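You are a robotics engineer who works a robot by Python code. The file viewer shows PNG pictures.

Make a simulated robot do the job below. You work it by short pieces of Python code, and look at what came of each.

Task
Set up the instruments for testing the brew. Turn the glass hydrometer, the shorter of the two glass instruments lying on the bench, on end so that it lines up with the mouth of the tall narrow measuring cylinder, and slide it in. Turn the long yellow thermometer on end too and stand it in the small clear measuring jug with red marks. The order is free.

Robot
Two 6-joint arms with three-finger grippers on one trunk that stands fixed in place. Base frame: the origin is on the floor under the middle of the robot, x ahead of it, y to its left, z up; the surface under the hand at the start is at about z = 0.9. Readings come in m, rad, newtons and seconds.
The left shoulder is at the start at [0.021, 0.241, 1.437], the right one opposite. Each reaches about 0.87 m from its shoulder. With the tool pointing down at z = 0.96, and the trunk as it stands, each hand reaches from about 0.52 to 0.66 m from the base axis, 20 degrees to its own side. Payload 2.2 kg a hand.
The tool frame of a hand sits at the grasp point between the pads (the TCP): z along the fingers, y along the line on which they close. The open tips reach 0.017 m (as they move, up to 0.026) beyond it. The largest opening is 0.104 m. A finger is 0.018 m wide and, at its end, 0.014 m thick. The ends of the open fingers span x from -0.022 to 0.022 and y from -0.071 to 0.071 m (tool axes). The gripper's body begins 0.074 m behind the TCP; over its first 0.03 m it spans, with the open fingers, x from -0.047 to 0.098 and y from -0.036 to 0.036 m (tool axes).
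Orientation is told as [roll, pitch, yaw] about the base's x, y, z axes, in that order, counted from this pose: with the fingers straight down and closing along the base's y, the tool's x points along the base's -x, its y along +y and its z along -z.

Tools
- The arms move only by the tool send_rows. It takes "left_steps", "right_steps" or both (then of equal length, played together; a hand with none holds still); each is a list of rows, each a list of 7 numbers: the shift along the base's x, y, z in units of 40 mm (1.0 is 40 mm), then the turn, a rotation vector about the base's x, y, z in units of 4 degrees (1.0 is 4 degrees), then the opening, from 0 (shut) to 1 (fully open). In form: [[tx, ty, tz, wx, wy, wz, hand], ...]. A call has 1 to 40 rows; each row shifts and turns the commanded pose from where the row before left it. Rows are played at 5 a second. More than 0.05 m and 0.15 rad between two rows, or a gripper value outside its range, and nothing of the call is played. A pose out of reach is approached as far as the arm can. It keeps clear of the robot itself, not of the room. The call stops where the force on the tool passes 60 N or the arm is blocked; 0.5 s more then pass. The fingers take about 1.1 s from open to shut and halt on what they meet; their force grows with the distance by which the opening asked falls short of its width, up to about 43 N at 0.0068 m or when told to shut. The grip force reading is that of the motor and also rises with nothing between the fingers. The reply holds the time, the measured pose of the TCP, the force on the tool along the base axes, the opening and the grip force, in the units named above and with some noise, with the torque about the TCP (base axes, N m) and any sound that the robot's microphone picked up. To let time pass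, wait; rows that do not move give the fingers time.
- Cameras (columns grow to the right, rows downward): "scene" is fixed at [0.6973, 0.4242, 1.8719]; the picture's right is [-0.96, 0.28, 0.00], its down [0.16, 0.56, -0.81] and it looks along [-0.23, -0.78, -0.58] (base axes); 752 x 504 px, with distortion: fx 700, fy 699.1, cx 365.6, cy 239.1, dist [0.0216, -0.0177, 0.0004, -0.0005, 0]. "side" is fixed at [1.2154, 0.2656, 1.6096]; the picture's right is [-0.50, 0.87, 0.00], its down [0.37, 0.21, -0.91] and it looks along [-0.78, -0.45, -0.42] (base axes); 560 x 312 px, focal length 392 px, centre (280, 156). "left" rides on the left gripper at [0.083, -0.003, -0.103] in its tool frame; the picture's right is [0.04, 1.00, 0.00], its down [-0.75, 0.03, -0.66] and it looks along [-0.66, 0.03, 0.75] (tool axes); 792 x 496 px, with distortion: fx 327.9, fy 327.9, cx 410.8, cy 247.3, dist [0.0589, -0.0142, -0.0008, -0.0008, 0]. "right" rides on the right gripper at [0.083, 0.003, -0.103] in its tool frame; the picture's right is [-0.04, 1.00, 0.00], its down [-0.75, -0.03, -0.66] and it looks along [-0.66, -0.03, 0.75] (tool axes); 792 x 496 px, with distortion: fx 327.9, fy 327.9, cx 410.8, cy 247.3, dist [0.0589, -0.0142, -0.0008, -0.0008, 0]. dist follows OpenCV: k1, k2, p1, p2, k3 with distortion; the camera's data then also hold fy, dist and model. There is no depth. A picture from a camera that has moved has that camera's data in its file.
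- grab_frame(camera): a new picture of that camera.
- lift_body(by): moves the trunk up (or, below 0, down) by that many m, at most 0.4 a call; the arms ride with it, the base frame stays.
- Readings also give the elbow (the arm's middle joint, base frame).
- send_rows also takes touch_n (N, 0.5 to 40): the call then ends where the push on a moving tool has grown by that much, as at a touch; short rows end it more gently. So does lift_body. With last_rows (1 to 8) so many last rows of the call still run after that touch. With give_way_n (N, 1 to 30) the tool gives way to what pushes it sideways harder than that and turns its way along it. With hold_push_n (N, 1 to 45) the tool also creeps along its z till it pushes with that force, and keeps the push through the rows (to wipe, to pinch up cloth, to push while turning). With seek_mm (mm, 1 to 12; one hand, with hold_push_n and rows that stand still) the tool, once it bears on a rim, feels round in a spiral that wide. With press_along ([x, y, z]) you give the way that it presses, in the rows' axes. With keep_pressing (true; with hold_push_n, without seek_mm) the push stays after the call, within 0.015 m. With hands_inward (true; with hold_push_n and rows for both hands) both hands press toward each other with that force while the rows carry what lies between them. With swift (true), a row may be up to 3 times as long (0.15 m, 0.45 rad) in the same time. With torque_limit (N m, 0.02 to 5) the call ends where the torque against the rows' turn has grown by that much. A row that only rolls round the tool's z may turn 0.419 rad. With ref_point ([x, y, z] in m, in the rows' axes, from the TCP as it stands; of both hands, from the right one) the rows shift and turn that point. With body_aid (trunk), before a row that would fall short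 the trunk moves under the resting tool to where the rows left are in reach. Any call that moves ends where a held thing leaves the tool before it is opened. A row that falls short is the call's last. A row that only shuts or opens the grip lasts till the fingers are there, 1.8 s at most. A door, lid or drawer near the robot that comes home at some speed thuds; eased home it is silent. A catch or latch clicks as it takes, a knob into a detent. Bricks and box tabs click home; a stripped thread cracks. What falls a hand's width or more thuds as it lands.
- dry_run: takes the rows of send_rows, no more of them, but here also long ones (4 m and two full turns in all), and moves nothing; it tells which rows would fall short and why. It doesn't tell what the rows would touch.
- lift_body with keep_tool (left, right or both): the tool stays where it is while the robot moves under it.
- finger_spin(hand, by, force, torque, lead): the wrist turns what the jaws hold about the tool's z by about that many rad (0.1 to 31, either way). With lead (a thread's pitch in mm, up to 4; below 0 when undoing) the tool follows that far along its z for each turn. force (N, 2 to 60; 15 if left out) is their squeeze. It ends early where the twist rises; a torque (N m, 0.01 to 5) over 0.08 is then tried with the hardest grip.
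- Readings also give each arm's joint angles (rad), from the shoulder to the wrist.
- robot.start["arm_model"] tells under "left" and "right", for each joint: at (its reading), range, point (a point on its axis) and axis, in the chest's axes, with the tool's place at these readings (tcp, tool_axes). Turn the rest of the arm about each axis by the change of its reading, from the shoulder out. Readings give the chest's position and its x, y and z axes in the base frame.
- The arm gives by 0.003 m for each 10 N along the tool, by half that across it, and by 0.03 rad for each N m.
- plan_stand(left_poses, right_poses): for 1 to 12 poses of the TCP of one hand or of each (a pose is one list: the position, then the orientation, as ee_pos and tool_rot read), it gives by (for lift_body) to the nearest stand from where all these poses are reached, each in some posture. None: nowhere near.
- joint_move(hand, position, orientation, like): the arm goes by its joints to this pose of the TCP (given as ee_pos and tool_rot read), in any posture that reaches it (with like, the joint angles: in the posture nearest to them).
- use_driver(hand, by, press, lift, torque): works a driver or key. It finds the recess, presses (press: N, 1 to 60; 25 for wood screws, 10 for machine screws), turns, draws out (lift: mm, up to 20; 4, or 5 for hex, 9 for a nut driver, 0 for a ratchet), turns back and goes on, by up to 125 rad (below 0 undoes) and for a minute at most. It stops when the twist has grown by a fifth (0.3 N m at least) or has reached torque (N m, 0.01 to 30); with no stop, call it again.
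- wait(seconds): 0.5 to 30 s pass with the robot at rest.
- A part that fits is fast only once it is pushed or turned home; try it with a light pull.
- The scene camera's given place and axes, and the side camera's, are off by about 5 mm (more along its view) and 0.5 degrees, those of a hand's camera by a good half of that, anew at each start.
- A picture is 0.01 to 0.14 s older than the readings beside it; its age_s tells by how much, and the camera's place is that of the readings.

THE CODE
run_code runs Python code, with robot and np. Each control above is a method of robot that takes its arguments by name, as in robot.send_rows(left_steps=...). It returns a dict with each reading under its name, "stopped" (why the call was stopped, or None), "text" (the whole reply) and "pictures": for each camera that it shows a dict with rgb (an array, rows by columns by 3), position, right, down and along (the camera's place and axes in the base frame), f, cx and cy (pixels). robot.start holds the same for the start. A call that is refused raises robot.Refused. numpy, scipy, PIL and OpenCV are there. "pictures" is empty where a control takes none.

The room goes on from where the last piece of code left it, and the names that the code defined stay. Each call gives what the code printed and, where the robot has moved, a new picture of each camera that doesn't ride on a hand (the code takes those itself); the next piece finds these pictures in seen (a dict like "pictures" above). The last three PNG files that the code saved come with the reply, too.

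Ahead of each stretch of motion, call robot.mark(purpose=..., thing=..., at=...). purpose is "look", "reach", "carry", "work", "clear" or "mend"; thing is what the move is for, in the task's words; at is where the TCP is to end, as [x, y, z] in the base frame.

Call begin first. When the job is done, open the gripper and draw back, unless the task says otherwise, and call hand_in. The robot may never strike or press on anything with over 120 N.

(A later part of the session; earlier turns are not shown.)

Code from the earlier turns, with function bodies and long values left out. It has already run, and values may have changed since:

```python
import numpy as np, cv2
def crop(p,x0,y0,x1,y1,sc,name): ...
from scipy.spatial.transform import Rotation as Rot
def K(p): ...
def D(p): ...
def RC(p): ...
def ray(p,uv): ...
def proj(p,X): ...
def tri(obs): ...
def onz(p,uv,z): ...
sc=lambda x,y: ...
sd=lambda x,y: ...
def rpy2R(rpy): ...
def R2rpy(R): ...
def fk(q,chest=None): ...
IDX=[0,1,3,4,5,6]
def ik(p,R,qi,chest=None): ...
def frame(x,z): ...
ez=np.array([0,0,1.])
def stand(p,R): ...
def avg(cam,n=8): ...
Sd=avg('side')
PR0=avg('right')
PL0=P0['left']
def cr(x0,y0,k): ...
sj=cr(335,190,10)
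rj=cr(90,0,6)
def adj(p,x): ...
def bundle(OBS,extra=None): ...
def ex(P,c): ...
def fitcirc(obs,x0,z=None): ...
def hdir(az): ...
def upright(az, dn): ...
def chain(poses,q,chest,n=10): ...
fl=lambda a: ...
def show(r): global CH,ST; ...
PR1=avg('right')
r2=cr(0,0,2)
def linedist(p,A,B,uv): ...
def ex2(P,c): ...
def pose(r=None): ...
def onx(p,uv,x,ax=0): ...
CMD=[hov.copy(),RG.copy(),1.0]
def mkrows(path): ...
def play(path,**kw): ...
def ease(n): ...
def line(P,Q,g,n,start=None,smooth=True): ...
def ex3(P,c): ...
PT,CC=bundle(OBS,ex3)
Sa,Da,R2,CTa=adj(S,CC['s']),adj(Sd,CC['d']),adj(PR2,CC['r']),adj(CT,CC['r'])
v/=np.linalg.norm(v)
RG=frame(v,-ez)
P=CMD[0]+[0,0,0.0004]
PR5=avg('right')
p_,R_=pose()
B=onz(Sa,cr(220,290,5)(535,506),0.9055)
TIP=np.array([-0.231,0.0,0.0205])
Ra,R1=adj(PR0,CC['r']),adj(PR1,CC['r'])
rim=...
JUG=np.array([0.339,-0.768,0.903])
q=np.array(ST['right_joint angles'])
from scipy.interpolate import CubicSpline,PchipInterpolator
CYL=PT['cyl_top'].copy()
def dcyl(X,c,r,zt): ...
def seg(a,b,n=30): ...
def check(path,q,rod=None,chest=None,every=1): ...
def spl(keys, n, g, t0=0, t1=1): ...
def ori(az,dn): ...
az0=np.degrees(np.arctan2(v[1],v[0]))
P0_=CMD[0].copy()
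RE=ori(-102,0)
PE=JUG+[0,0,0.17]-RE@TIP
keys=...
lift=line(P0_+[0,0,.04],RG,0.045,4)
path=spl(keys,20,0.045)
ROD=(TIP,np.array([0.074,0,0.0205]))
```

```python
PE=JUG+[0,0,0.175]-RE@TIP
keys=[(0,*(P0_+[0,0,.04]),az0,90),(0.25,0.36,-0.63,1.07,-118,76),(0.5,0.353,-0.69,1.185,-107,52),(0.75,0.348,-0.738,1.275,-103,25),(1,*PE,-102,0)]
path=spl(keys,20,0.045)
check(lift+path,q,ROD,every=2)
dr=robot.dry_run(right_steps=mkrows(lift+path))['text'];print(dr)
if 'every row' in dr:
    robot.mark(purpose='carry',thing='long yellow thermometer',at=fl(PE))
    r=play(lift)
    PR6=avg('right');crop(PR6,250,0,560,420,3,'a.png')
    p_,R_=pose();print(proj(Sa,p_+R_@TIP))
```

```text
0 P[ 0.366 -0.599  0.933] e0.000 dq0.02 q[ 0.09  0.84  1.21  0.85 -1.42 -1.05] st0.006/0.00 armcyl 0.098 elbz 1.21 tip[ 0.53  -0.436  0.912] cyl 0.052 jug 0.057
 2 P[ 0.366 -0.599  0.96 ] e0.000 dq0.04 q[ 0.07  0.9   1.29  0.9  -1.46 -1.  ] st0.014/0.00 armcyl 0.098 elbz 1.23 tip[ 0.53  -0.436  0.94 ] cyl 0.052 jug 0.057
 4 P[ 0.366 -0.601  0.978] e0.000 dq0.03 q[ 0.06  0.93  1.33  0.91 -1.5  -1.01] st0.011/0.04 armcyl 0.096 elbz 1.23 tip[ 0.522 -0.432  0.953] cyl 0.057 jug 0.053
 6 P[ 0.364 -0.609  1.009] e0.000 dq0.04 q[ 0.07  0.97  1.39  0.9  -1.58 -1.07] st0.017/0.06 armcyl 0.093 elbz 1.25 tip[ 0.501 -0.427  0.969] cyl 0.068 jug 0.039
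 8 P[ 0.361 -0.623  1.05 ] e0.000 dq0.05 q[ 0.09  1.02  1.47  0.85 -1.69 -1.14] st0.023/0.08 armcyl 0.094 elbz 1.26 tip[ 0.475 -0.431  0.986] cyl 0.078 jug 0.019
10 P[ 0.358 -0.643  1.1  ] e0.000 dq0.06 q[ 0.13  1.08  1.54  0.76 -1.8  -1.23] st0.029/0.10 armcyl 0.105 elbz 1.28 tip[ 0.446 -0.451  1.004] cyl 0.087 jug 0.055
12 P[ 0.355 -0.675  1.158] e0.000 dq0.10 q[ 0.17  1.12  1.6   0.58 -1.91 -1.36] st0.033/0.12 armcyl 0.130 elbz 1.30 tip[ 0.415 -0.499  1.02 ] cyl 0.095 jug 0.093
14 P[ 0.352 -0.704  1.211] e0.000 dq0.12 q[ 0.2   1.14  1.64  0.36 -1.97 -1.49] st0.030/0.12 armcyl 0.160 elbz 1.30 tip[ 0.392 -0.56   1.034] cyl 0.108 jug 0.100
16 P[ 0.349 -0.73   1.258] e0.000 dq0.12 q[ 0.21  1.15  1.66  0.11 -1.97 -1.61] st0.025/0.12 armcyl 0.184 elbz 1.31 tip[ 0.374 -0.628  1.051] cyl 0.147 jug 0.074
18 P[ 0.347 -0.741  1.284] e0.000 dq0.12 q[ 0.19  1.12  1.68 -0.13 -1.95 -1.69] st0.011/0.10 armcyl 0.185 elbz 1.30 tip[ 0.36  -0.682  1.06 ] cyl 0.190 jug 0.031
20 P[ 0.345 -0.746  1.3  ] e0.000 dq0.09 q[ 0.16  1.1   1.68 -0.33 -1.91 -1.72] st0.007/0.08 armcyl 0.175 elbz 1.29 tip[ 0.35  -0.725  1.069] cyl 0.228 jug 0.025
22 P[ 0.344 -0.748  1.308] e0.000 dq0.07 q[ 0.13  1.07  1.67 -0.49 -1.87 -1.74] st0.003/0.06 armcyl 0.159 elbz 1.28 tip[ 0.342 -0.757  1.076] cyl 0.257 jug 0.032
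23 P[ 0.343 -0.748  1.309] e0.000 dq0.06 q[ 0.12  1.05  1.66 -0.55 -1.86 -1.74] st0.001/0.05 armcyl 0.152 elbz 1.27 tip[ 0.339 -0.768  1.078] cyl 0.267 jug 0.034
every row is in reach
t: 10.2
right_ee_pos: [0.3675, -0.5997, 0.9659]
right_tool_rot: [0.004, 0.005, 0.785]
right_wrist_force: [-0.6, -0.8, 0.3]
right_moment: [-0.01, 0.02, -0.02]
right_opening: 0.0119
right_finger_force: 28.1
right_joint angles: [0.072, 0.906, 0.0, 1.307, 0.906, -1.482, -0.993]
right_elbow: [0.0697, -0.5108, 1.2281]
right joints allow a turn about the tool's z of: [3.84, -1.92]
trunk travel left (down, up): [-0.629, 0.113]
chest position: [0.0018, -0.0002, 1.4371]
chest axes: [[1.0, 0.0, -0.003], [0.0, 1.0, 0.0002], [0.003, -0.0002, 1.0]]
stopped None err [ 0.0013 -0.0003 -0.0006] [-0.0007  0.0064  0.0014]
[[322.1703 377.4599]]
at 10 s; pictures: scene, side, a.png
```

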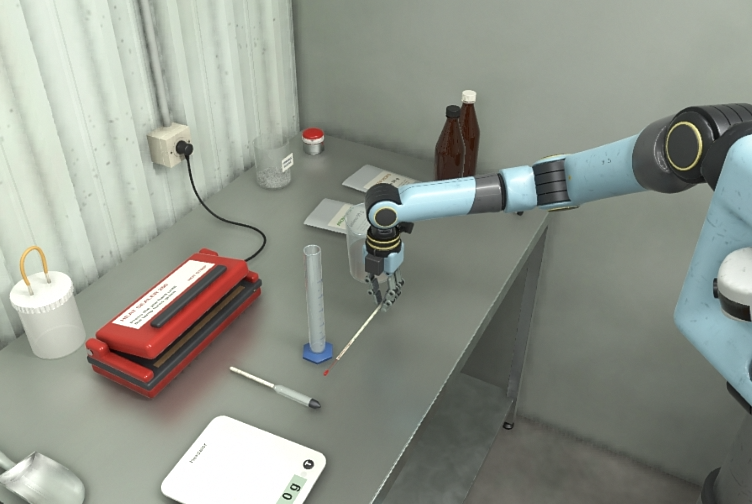

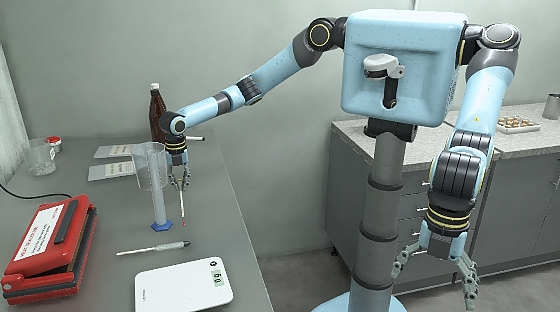

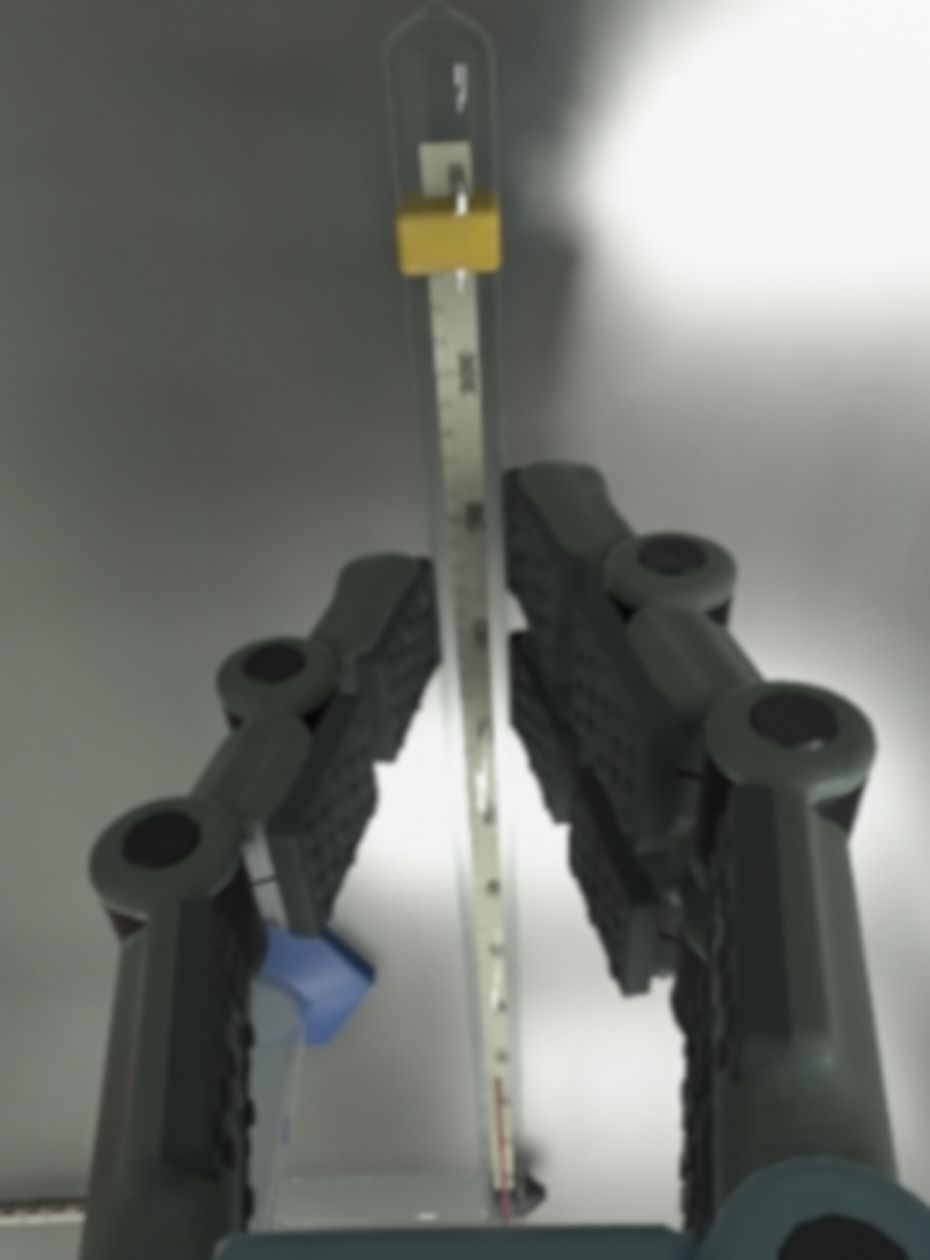

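```python
keys[1]=(0.25,0.359,-0.621,1.074,-118,76)
path=spl(keys,20,0.045);q=np.array(ST['right_joint angles'])
check(path[:9],q,ROD)
dr=robot.dry_run(right_steps=mkrows(path))['text'];print(dr)
if 'every row' in dr:
    r=play(path)
    PR7=avg('right');crop(PR7,0,0,792,496,1.5,'a.png')
    S7=avg('scene');D7=avg('side')
    p_,R_=pose();print(proj(Sa,p_+R_@TIP),proj(Da,p_+R_@TIP))
    crop(S7,320,60,440,300,4,'b.png')
```

```text
0 P[ 0.365 -0.6    0.979] e0.000 dq0.04 q[ 0.06  0.93  1.34  0.91 -1.5  -1.  ] st0.012/0.04 armcyl 0.096 elbz 1.23 tip[ 0.522 -0.431  0.954] cyl 0.059 jug 0.054
 1 P[ 0.364 -0.601  0.994] e0.000 dq0.04 q[ 0.06  0.95  1.38  0.91 -1.54 -1.02] st0.015/0.05 armcyl 0.094 elbz 1.24 tip[ 0.512 -0.426  0.962] cyl 0.065 jug 0.050
 2 P[ 0.363 -0.604  1.011] e0.000 dq0.05 q[ 0.06  0.98  1.42  0.9  -1.59 -1.05] st0.018/0.06 armcyl 0.092 elbz 1.25 tip[ 0.501 -0.422  0.972] cyl 0.071 jug 0.044
 3 P[ 0.362 -0.609  1.031] e0.000 dq0.05 q[ 0.07  1.01  1.46  0.89 -1.64 -1.08] st0.021/0.07 armcyl 0.092 elbz 1.26 tip[ 0.488 -0.421  0.981] cyl 0.078 jug 0.036
 4 P[ 0.36  -0.615  1.054] e0.000 dq0.06 q[ 0.08  1.03  1.5   0.86 -1.7  -1.11] st0.023/0.08 armcyl 0.093 elbz 1.26 tip[ 0.474 -0.423  0.99 ] cyl 0.083 jug 0.027
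 5 P[ 0.359 -0.622  1.078] e0.000 dq0.06 q[ 0.1   1.06  1.54  0.82 -1.76 -1.15] st0.025/0.09 armcyl 0.096 elbz 1.27 tip[ 0.46  -0.429  1.   ] cyl 0.088 jug 0.037
 6 P[ 0.357 -0.635  1.104] e0.000 dq0.06 q[ 0.12  1.08  1.57  0.77 -1.82 -1.2 ] st0.029/0.10 armcyl 0.103 elbz 1.28 tip[ 0.445 -0.443  1.008] cyl 0.092 jug 0.061
 7 P[ 0.356 -0.653  1.131] e0.000 dq0.08 q[ 0.14  1.11  1.59  0.68 -1.87 -1.27] st0.033/0.11 armcyl 0.114 elbz 1.29 tip[ 0.429 -0.466  1.015] cyl 0.094 jug 0.082
 8 P[ 0.354 -0.673  1.159] e0.000 dq0.10 q[ 0.17  1.12  1.61  0.58 -1.91 -1.35] st0.034/0.12 armcyl 0.129 elbz 1.30 tip[ 0.415 -0.497  1.021] cyl 0.096 jug 0.095
every row is in reach
t: 14.5
right_ee_pos: [0.3421, -0.7466, 1.309]
right_tool_rot: [1.499, 1.568, 2.856]
right_wrist_force: [-0.1, 0.0, -0.5]
right_moment: [-0.04, 0.04, 0.0]
right_opening: 0.0119
right_finger_force: 28.4
right_joint angles: [0.124, 1.051, 0.0, 1.662, -0.559, -1.859, -1.749]
right_elbow: [0.0714, -0.5391, 1.2721]
right joints allow a turn about the tool's z of: [4.712, -1.222]
trunk travel left (down, up): [-0.629, 0.113]
chest position: [0.0018, -0.0002, 1.4371]
chest axes: [[1.0, 0.0, -0.003], [0.0, 1.0, 0.0002], [0.003, -0.0002, 1.0]]
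stopped None err [-0.0012  0.0013 -0.    ] [ 0.0008  0.0027 -0.0044]
[[373.5061 203.1283]] [[146.8638 138.5539]]
at 14 s; pictures: scene, side, a.png, b.png
```

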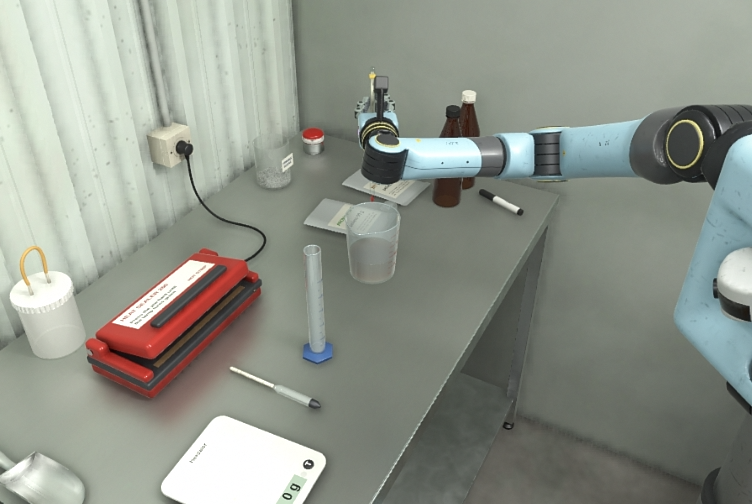

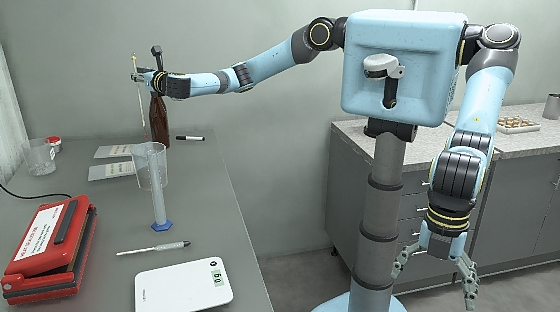

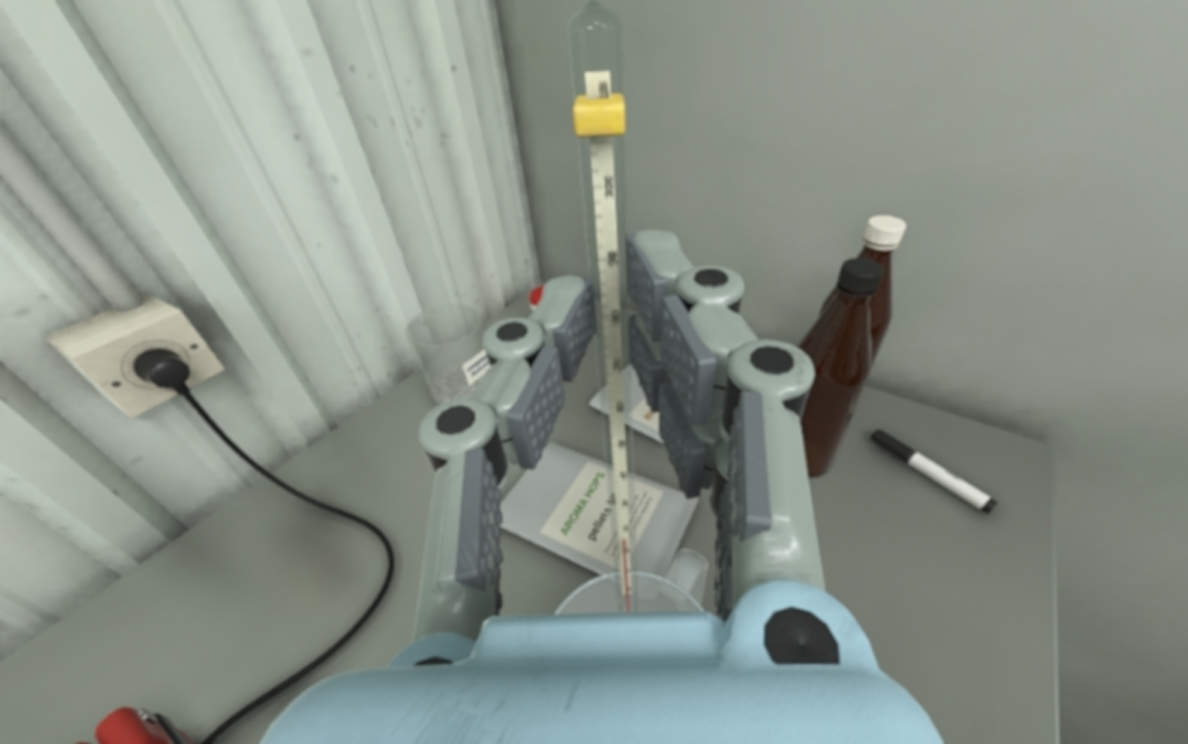

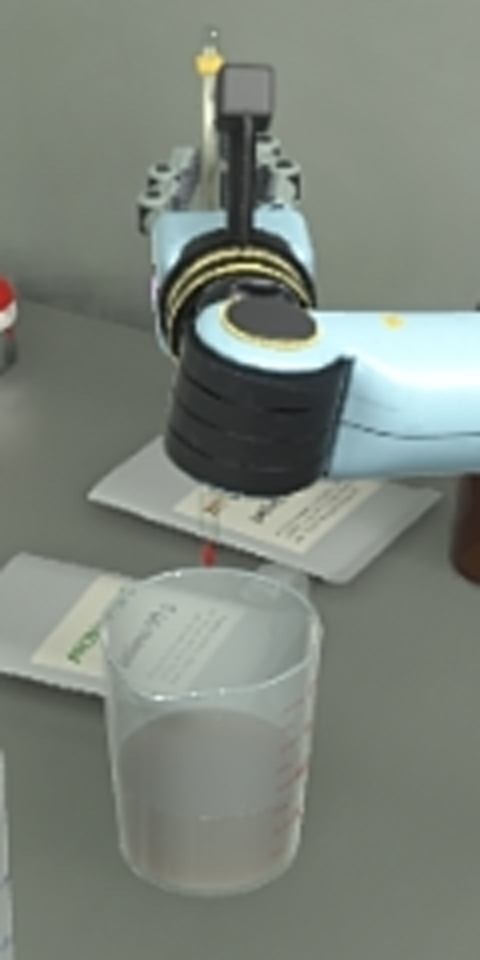

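```python
TIP=np.array([-0.228,0.0,0.0205]);ROD=(TIP,ROD[1]);h=hdir(-102)
t0=CMD[0]+CMD[1]@TIP;t1=JUG-0.012*h;t1[2]=0.912
path=[]
for t in ease(14):
    R=ori(-102,22.5*t**1.3);path.append((t0+(t1-t0)*t-R@TIP,R,0.045))
q=np.array(ST['right_joint angles']);check(path,q,ROD,every=3)
dr=robot.dry_run(right_steps=mkrows(path))['text'];print(dr)
if 'every row' in dr:
    robot.mark(purpose='carry',thing='long yellow thermometer',at=fl(path[-1][0]-[0,0,.008]))
    r=play(path)
    PR8=avg('right');crop(PR8,290,250,550,430,5,'a.png')
    S8=avg('scene');D8=avg('side')
    p_,R_=pose();print(proj(Sa,p_+R_@TIP),proj(Da,p_+R_@TIP))
    crop(S8,320,120,440,300,5,'b.png');crop(D8,100,80,200,200,8,'c.png')
```

```text
0 P[ 0.343 -0.748  1.307] e0.000 dq0.01 q[ 0.12  1.05  1.66 -0.55 -1.86 -1.74] st0.002/0.00 armcyl 0.150 elbz 1.27 tip[ 0.339 -0.768  1.079] cyl 0.267 jug 0.035
 3 P[ 0.341 -0.756  1.276] e0.000 dq0.03 q[ 0.1   1.03  1.62 -0.52 -1.82 -1.68] st0.014/0.02 armcyl 0.135 elbz 1.26 tip[ 0.339 -0.766  1.047] cyl 0.265 jug 0.003
 6 P[ 0.337 -0.778  1.225] e0.000 dq0.04 q[ 0.08  1.02  1.52 -0.4  -1.74 -1.59] st0.020/0.04 armcyl 0.120 elbz 1.26 tip[ 0.34  -0.762  0.997] cyl 0.262 jug -0.047
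 9 P[ 0.331 -0.804  1.17 ] e0.000 dq0.05 q[ 0.08  1.01  1.38 -0.27 -1.61 -1.53] st0.020/0.04 armcyl 0.116 elbz 1.26 tip[ 0.341 -0.759  0.946] cyl 0.259 jug -0.061
12 P[ 0.328 -0.822  1.133] e0.000 dq0.03 q[ 0.1   0.99  1.27 -0.2  -1.51 -1.52] st0.009/0.02 armcyl 0.121 elbz 1.25 tip[ 0.341 -0.756  0.914] cyl 0.257 jug -0.062
13 P[ 0.327 -0.823  1.13 ] e0.000 dq0.01 q[ 0.1   0.99  1.26 -0.2  -1.5  -1.52] st0.003/0.01 armcyl 0.122 elbz 1.25 tip[ 0.341 -0.756  0.912] cyl 0.257 jug -0.062
every row is in reach
t: 17.5
right_ee_pos: [0.3269, -0.8234, 1.1311]
right_tool_rot: [-0.005, 1.18, 1.358]
right_wrist_force: [0.1, 0.0, 0.0]
right_moment: [0.03, 0.0, -0.01]
right_opening: 0.0119
right_finger_force: 28.1
right_joint angles: [0.099, 0.988, 0.0, 1.264, -0.199, -1.499, -1.52]
right_elbow: [0.0683, -0.5293, 1.2514]
right joints allow a turn about the tool's z of: [4.538, -1.396]
trunk travel left (down, up): [-0.629, 0.113]
chest position: [0.0017, -0.0002, 1.4371]
chest axes: [[1.0, 0.0, -0.003], [0.0, 1.0, 0.0002], [0.003, -0.0002, 1.0]]
stopped None err [-0.0004 -0.0003  0.0006] [-0.0023 -0.0015  0.0013]
[[372.4229 267.8531]] [[153.931  181.1837]]
at 18 s; pictures: scene, side, a.png, b.png, c.png
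```

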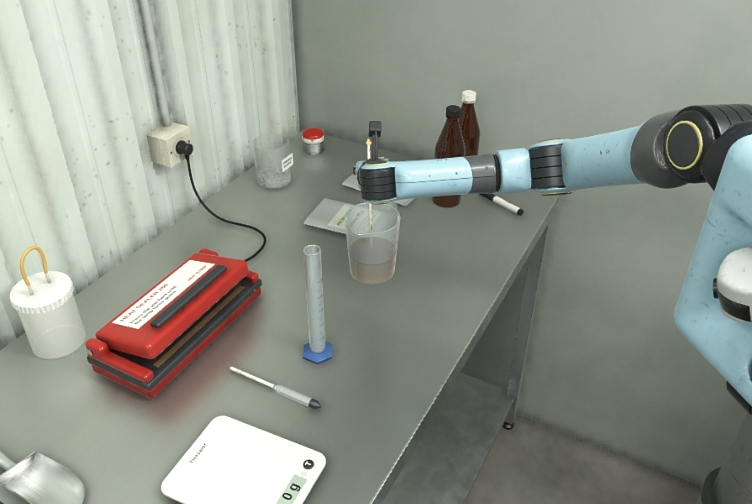

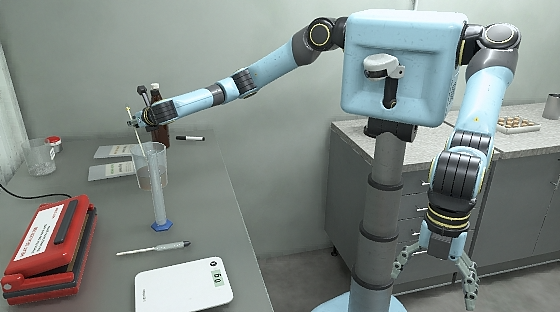

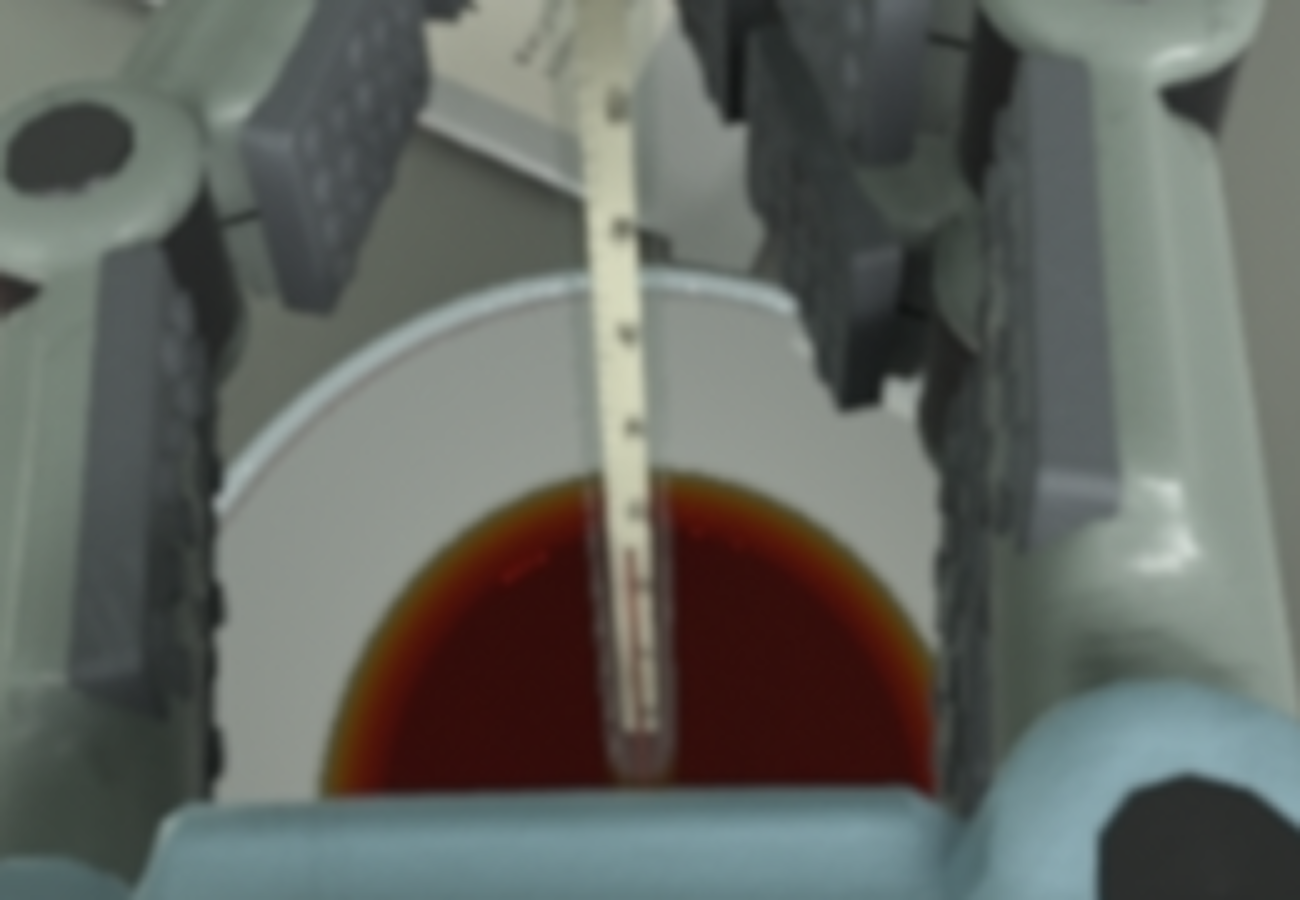

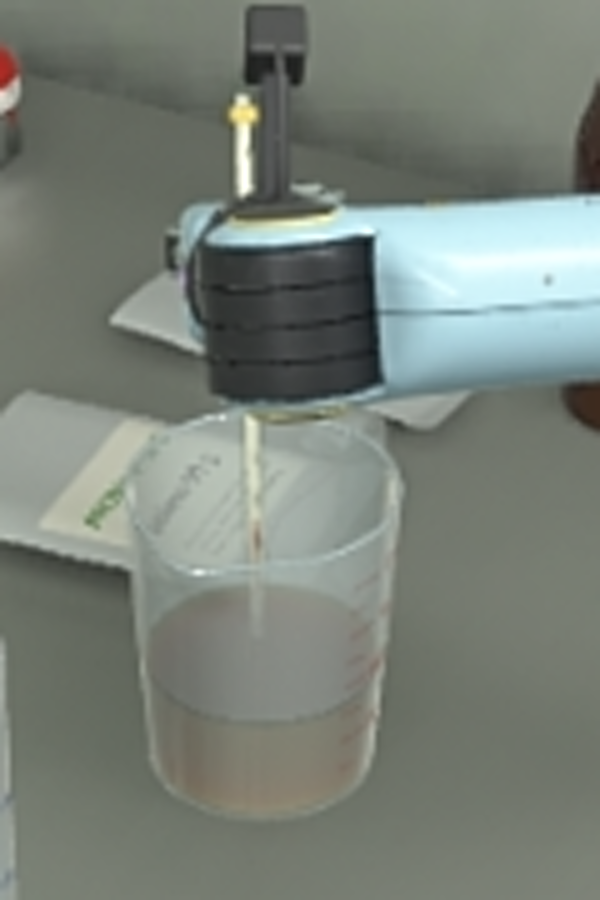

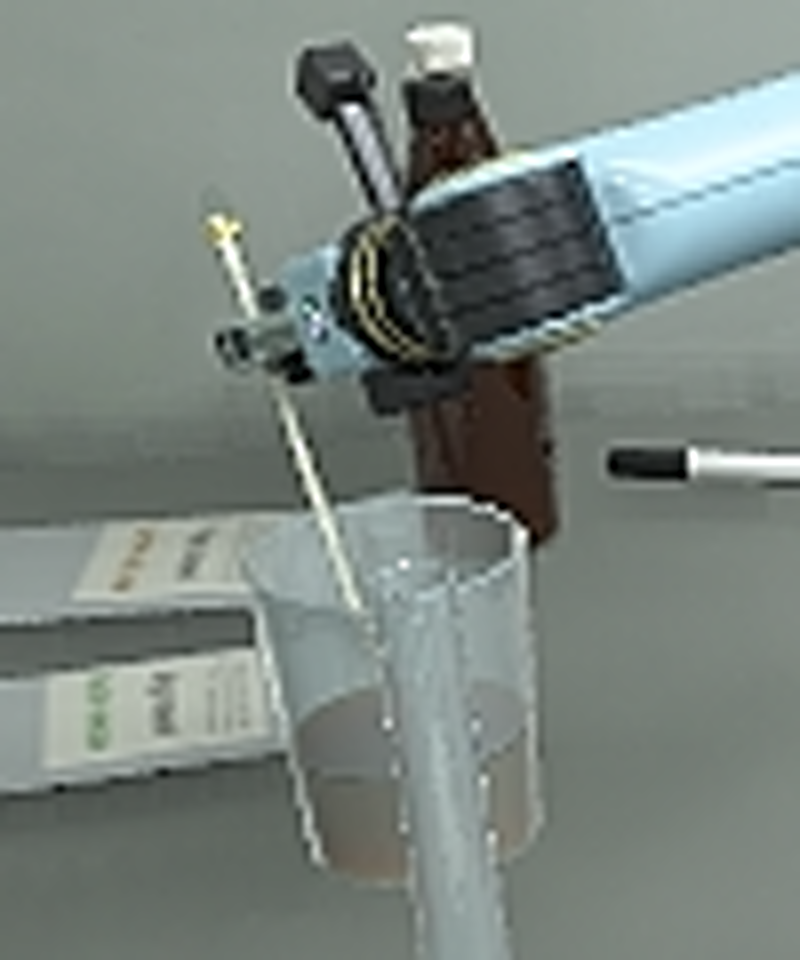

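```python
R8=adj(PR8,CC['r']);c8=cr(290,250,5)
rim2=rim+[(R8,c8(*a)) for a in ((225,495),(320,385),(440,315),(560,285),(700,281),(780,298))]+[(adj(PR7,CC['r']),cr(0,0,1.5)(*a)) for a in ((560,607),(590,581),(650,575),(697,603))]
x,e=fitcirc(rim2,[.34,-.77,1.04,.06]);print(x,e)
rp=onz(R8,c8(640,293),x[2]);p_,R_=pose();RIMP=rp;print(rp,R_.T@(rp-p_),'gap',(R_.T@(rp-p_))[2]-0.0205-0.006)
Rk=CMD[1].copy()
r=play(line(CMD[0]-0.016*Rk[:,0],Rk,0.045,10,smooth=False),touch_n=1.8)
p_,R_=pose();print('tip',p_+R_@TIP,'gap',(R_.T@(rp-p_))[2]-0.0205-0.006)
PR9=avg('right');crop(PR9,250,0,560,420,3,'a.png')
```

```text
[ 0.339  -0.7651  1.0451  0.0586] 0.0033767606916614637
[ 0.3244 -0.8183  1.0451] [-0.0812  0.0037  0.0286] gap 0.002125400014266884
t: 19.4
right_ee_pos: [0.3273, -0.8206, 1.1238]
right_tool_rot: [-0.003, 1.18, 1.359]
right_wrist_force: [-0.9, -0.9, 1.7]
right_moment: [0.01, -0.11, -0.02]
right_opening: 0.0119
right_finger_force: 28.4
right_joint angles: [0.105, 0.967, 0.0, 1.255, -0.22, -1.494, -1.517]
right_elbow: [0.075, -0.5245, 1.2473]
right joints allow a turn about the tool's z of: [4.538, -1.396]
trunk travel left (down, up): [-0.629, 0.113]
chest position: [0.0019, -0.0001, 1.4371]
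chest axes: [[1.0, 0.0, -0.003], [0.0, 1.0, 0.0002], [0.003, -0.0002, 1.0]]
stopped in row 7 (right hand): the force on the tool changed by as much as was asked; the commanded pose now lies on the row's line, as far along as the tool got
stopped stopped in row 7 (right hand): the force on the tool changed by as much as was asked; the commanded pose now lies on the row's line, as far along as the tool got err [-0.0013 -0.0035  0.0081] [-0.0021 -0.0007  0.0004]
tip [ 0.3416 -0.7542  0.9052] gap 0.0019581057481713477
at 19 s; pictures: scene, side, a.png
```

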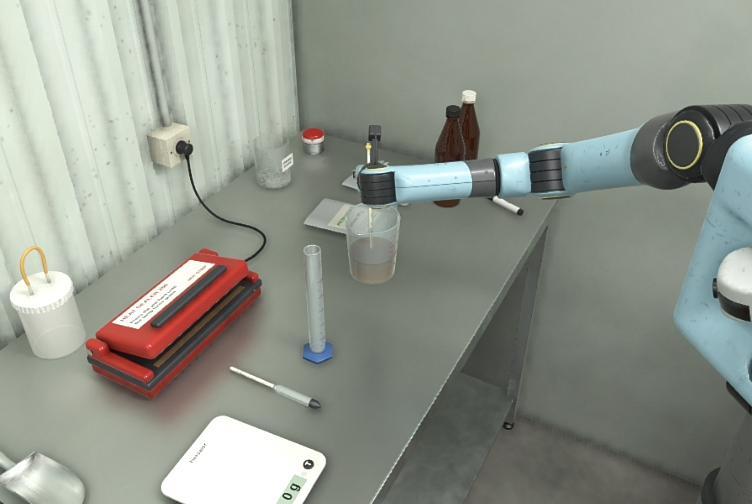

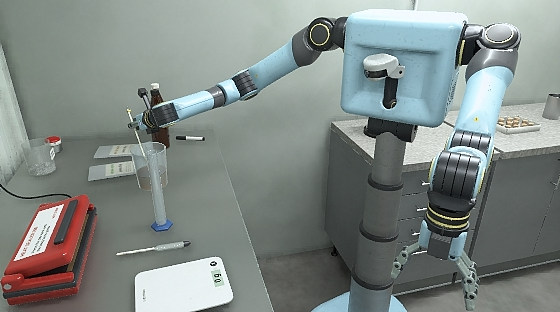

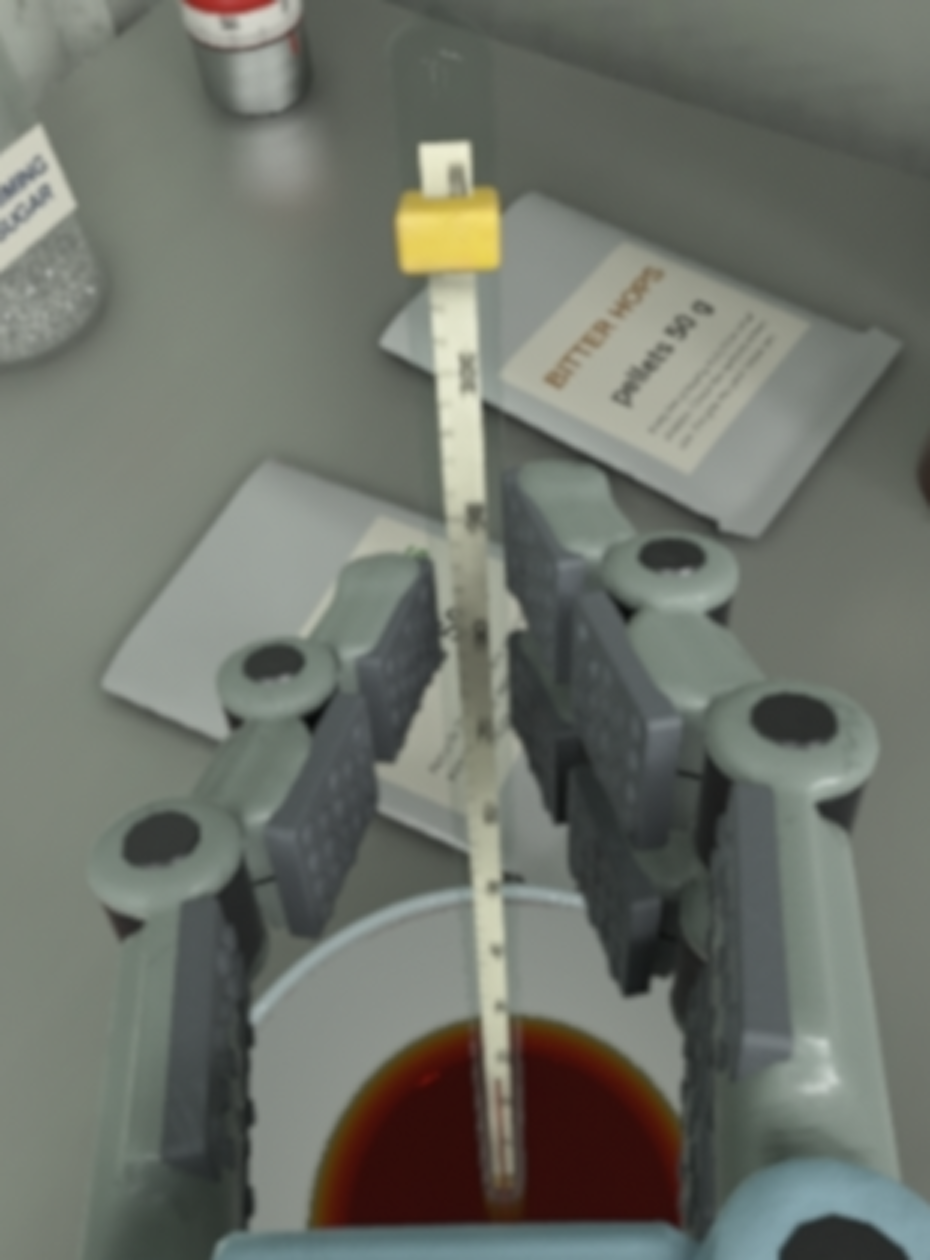

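```python
CMD[1]=Rk.copy();P=CMD[0].copy();Pb=P-0.07*Rk[:,2]+[0,0,0.005]
robot.mark(purpose='clear',thing='long yellow thermometer',at=fl(Pb))
path=[(P,Rk,0.15),(P,Rk,0.32)]+line(Pb,Rk,0.32,5)
r=play(path)
PR10=avg('right');crop(PR10,0,0,792,496,1.5,'a.png')
D10=avg('side');crop(D10,100,80,200,200,8,'c.png')
```

```text
t: 21.9
right_ee_pos: [0.3413, -0.756, 1.1544]
right_tool_rot: [-0.004, 1.176, 1.359]
right_wrist_force: [0.3, -0.5, -0.6]
right_moment: [0.02, -0.01, 0.02]
right_opening: 0.0328
right_finger_force: 0.1
right_joint angles: [0.08, 0.956, 0.0, 1.501, -0.225, -1.724, -1.546]
right_elbow: [0.0637, -0.5228, 1.241]
right joints allow a turn about the tool's z of: [4.538, -1.396]
trunk travel left (down, up): [-0.629, 0.113]
chest position: [0.0019, -0.0002, 1.4371]
chest axes: [[1.0, 0.0, -0.003], [0.0, 1.0, 0.0002], [0.003, -0.0002, 1.0]]
stopped None err [ 0.0006  0.0013 -0.0012] [ 0.0017 -0.0019  0.0013]
at 22 s; pictures: scene, side, a.png, c.png
```

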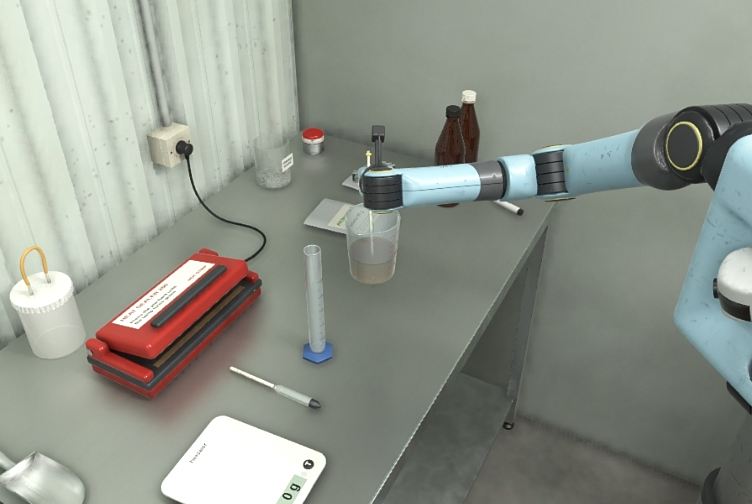

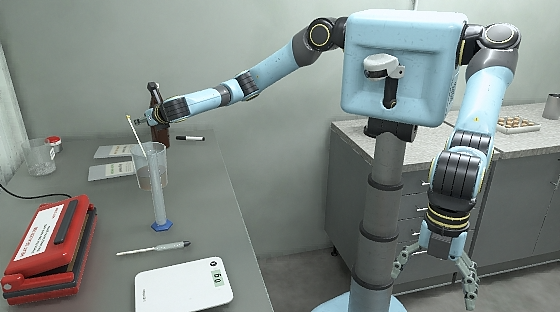

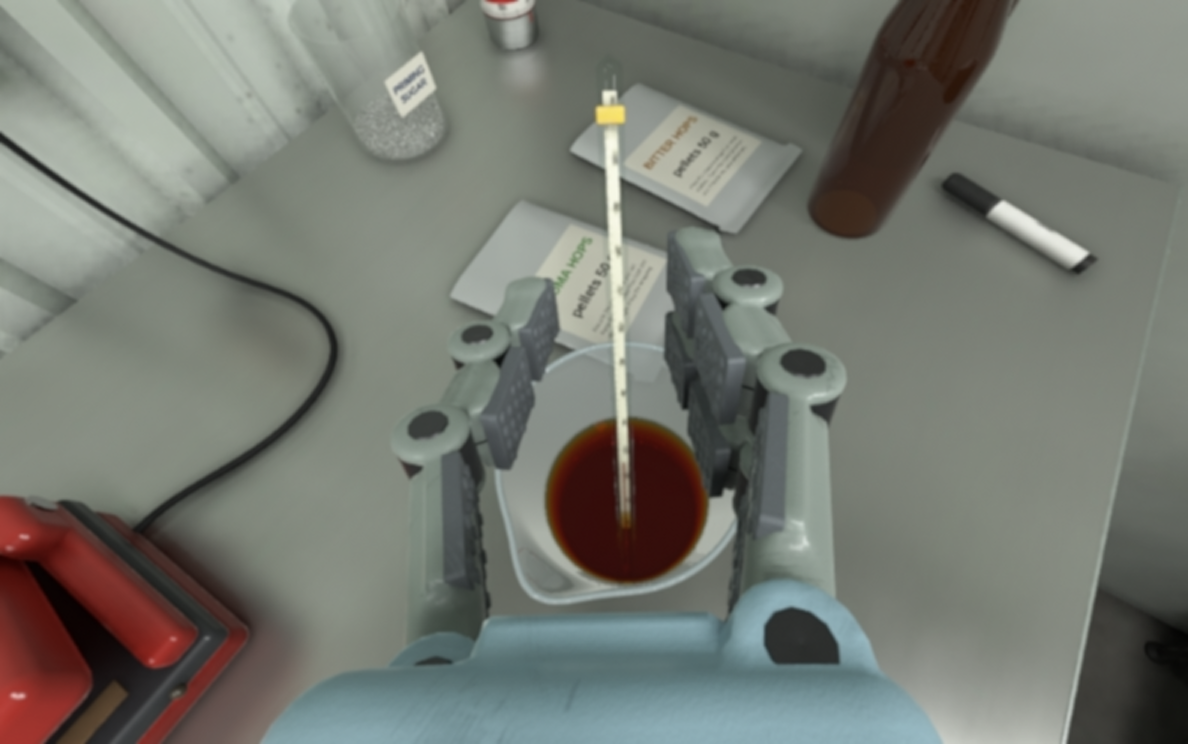

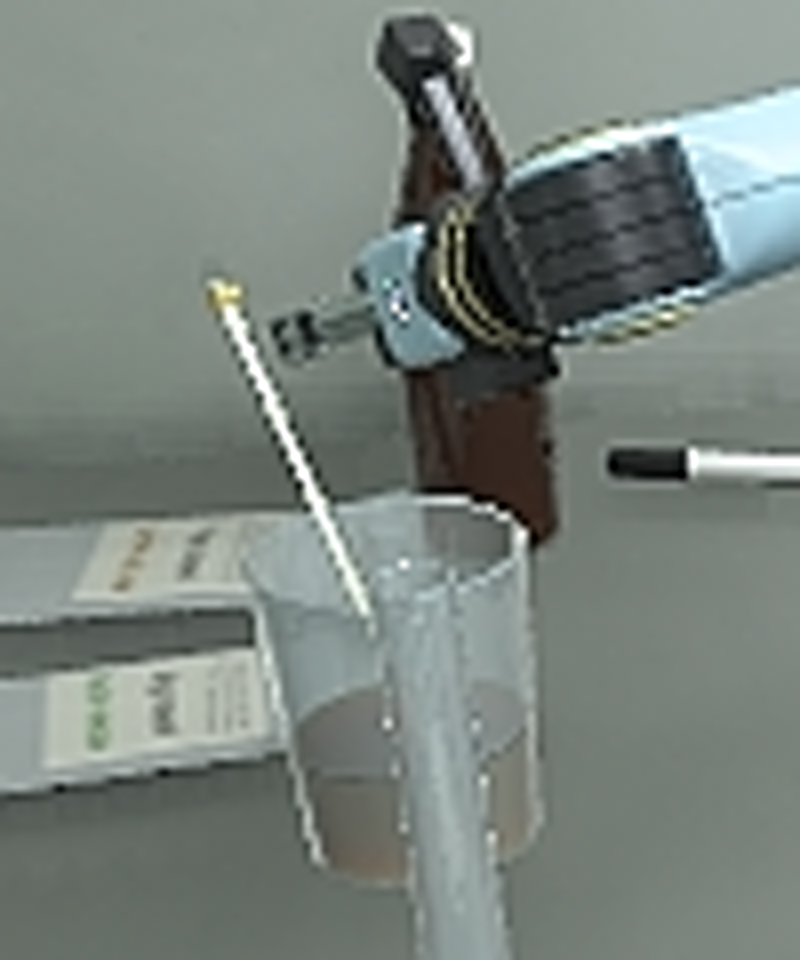

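```python
print('counter',[onz(Da,uv,0.9) for uv in ((332,123),(365,148),(420,166),(559,148))],onz(Da,(333,247),0.0))
for a,b in (((466,104),(690,158)),((522,171),(718,197)),((390,167),(620,185))): print('lid',tri([(PL0,a),(PR0,b)]))
u=PT['hyd_top']-PT['hyd_tip'];u[2]=0;u/=np.linalg.norm(u);azu=np.degrees(np.arctan2(u[1],u[0]));print(azu)
sh=fk(np.array(ST['right_joint angles']))[2][1]
Rh=ori(azu,78);mid=(np.array([0.52,-0.62,1.28]),ori(-72,45),0.28)
for dist in (0.63,0.64,0.645,0.65,0.655,0.66,0.665):
    W=sh+dist*np.array([0.91,-0.40,0.1])/np.linalg.norm([0.91,-0.40,0.1]);P=W+0.2121*Rh[:,2]
    print(dist,ik(P,Rh,[1.3,.4,0,.5,0,-1.7,-2.7]),robot.dry_run(right_steps=mkrows([mid,(P,Rh,0.28)]))['text'][:200])
crop(Sd,300,90,560,312,4,'a.png')
```

```text
counter [array([-0.5997, -0.4494,  0.9   ]), array([-0.3762, -0.1956,  0.9   ]), array([-0.3162,  0.0569,  0.9   ]), array([-0.8292,  0.5628,  0.9   ])] [-0.7486 -0.4423  0.    ]
lid (array([0.7383, 0.3497, 0.5645]), [array([-0.3,  0.7]), array([ 0.3, -0.4])])
lid (array([0.8658, 0.4857, 0.5837]), [array([-0.6,  1.7]), array([ 0.6, -1.1])])
lid (array([0.8641, 0.2063, 0.5351]), [array([ 1.3, -9.6]), array([-1.5,  6.4])])
-44.372328676426804
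0.63 (array([ 1.2538,  0.4482,  0.    ,  0.8156,  0.0668, -1.8986, -2.754 ]), np.float64(3.4981631595388165e-12)) every row is in reach
0.64 (array([ 1.3099,  0.439 ,  0.    ,  0.7096,  0.039 , -1.844 , -2.7675]), np.float64(9.005386309481709e-13)) every row is in reach
0.645 (array([ 1.3425,  0.4344,  0.    ,  0.6479,  0.0238, -1.812 , -2.7737]), np.float64(2.8407252264523415e-08)) every row is in reach
0.65 (array([ 1.38  ,  0.4296,  0.    ,  0.5769,  0.0069, -1.7751, -2.7796]), np.float64(4.129310984814321e-10)) every row is in reach
0.655 (array([ 1.4258,  0.4246,  0.    ,  0.49  , -0.0129, -1.7299, -2.7849]), np.float64(1.0242259370673608e-09)) every row is in reach
0.66 (array([ 1.4911,  0.4191,  0.    ,  0.3658, -0.0401, -1.6652, -2.7893]), np.float64(3.4760989581425233e-09)) every row is in reach
0.665 (array([ 1.5864,  0.4139,  0.    ,  0.1838, -0.0786, -1.5646, -2.7892]), np.float64(0.0015558729334717025)) every row is in reach
at 22 s; pictures: scene, side, a.png
```

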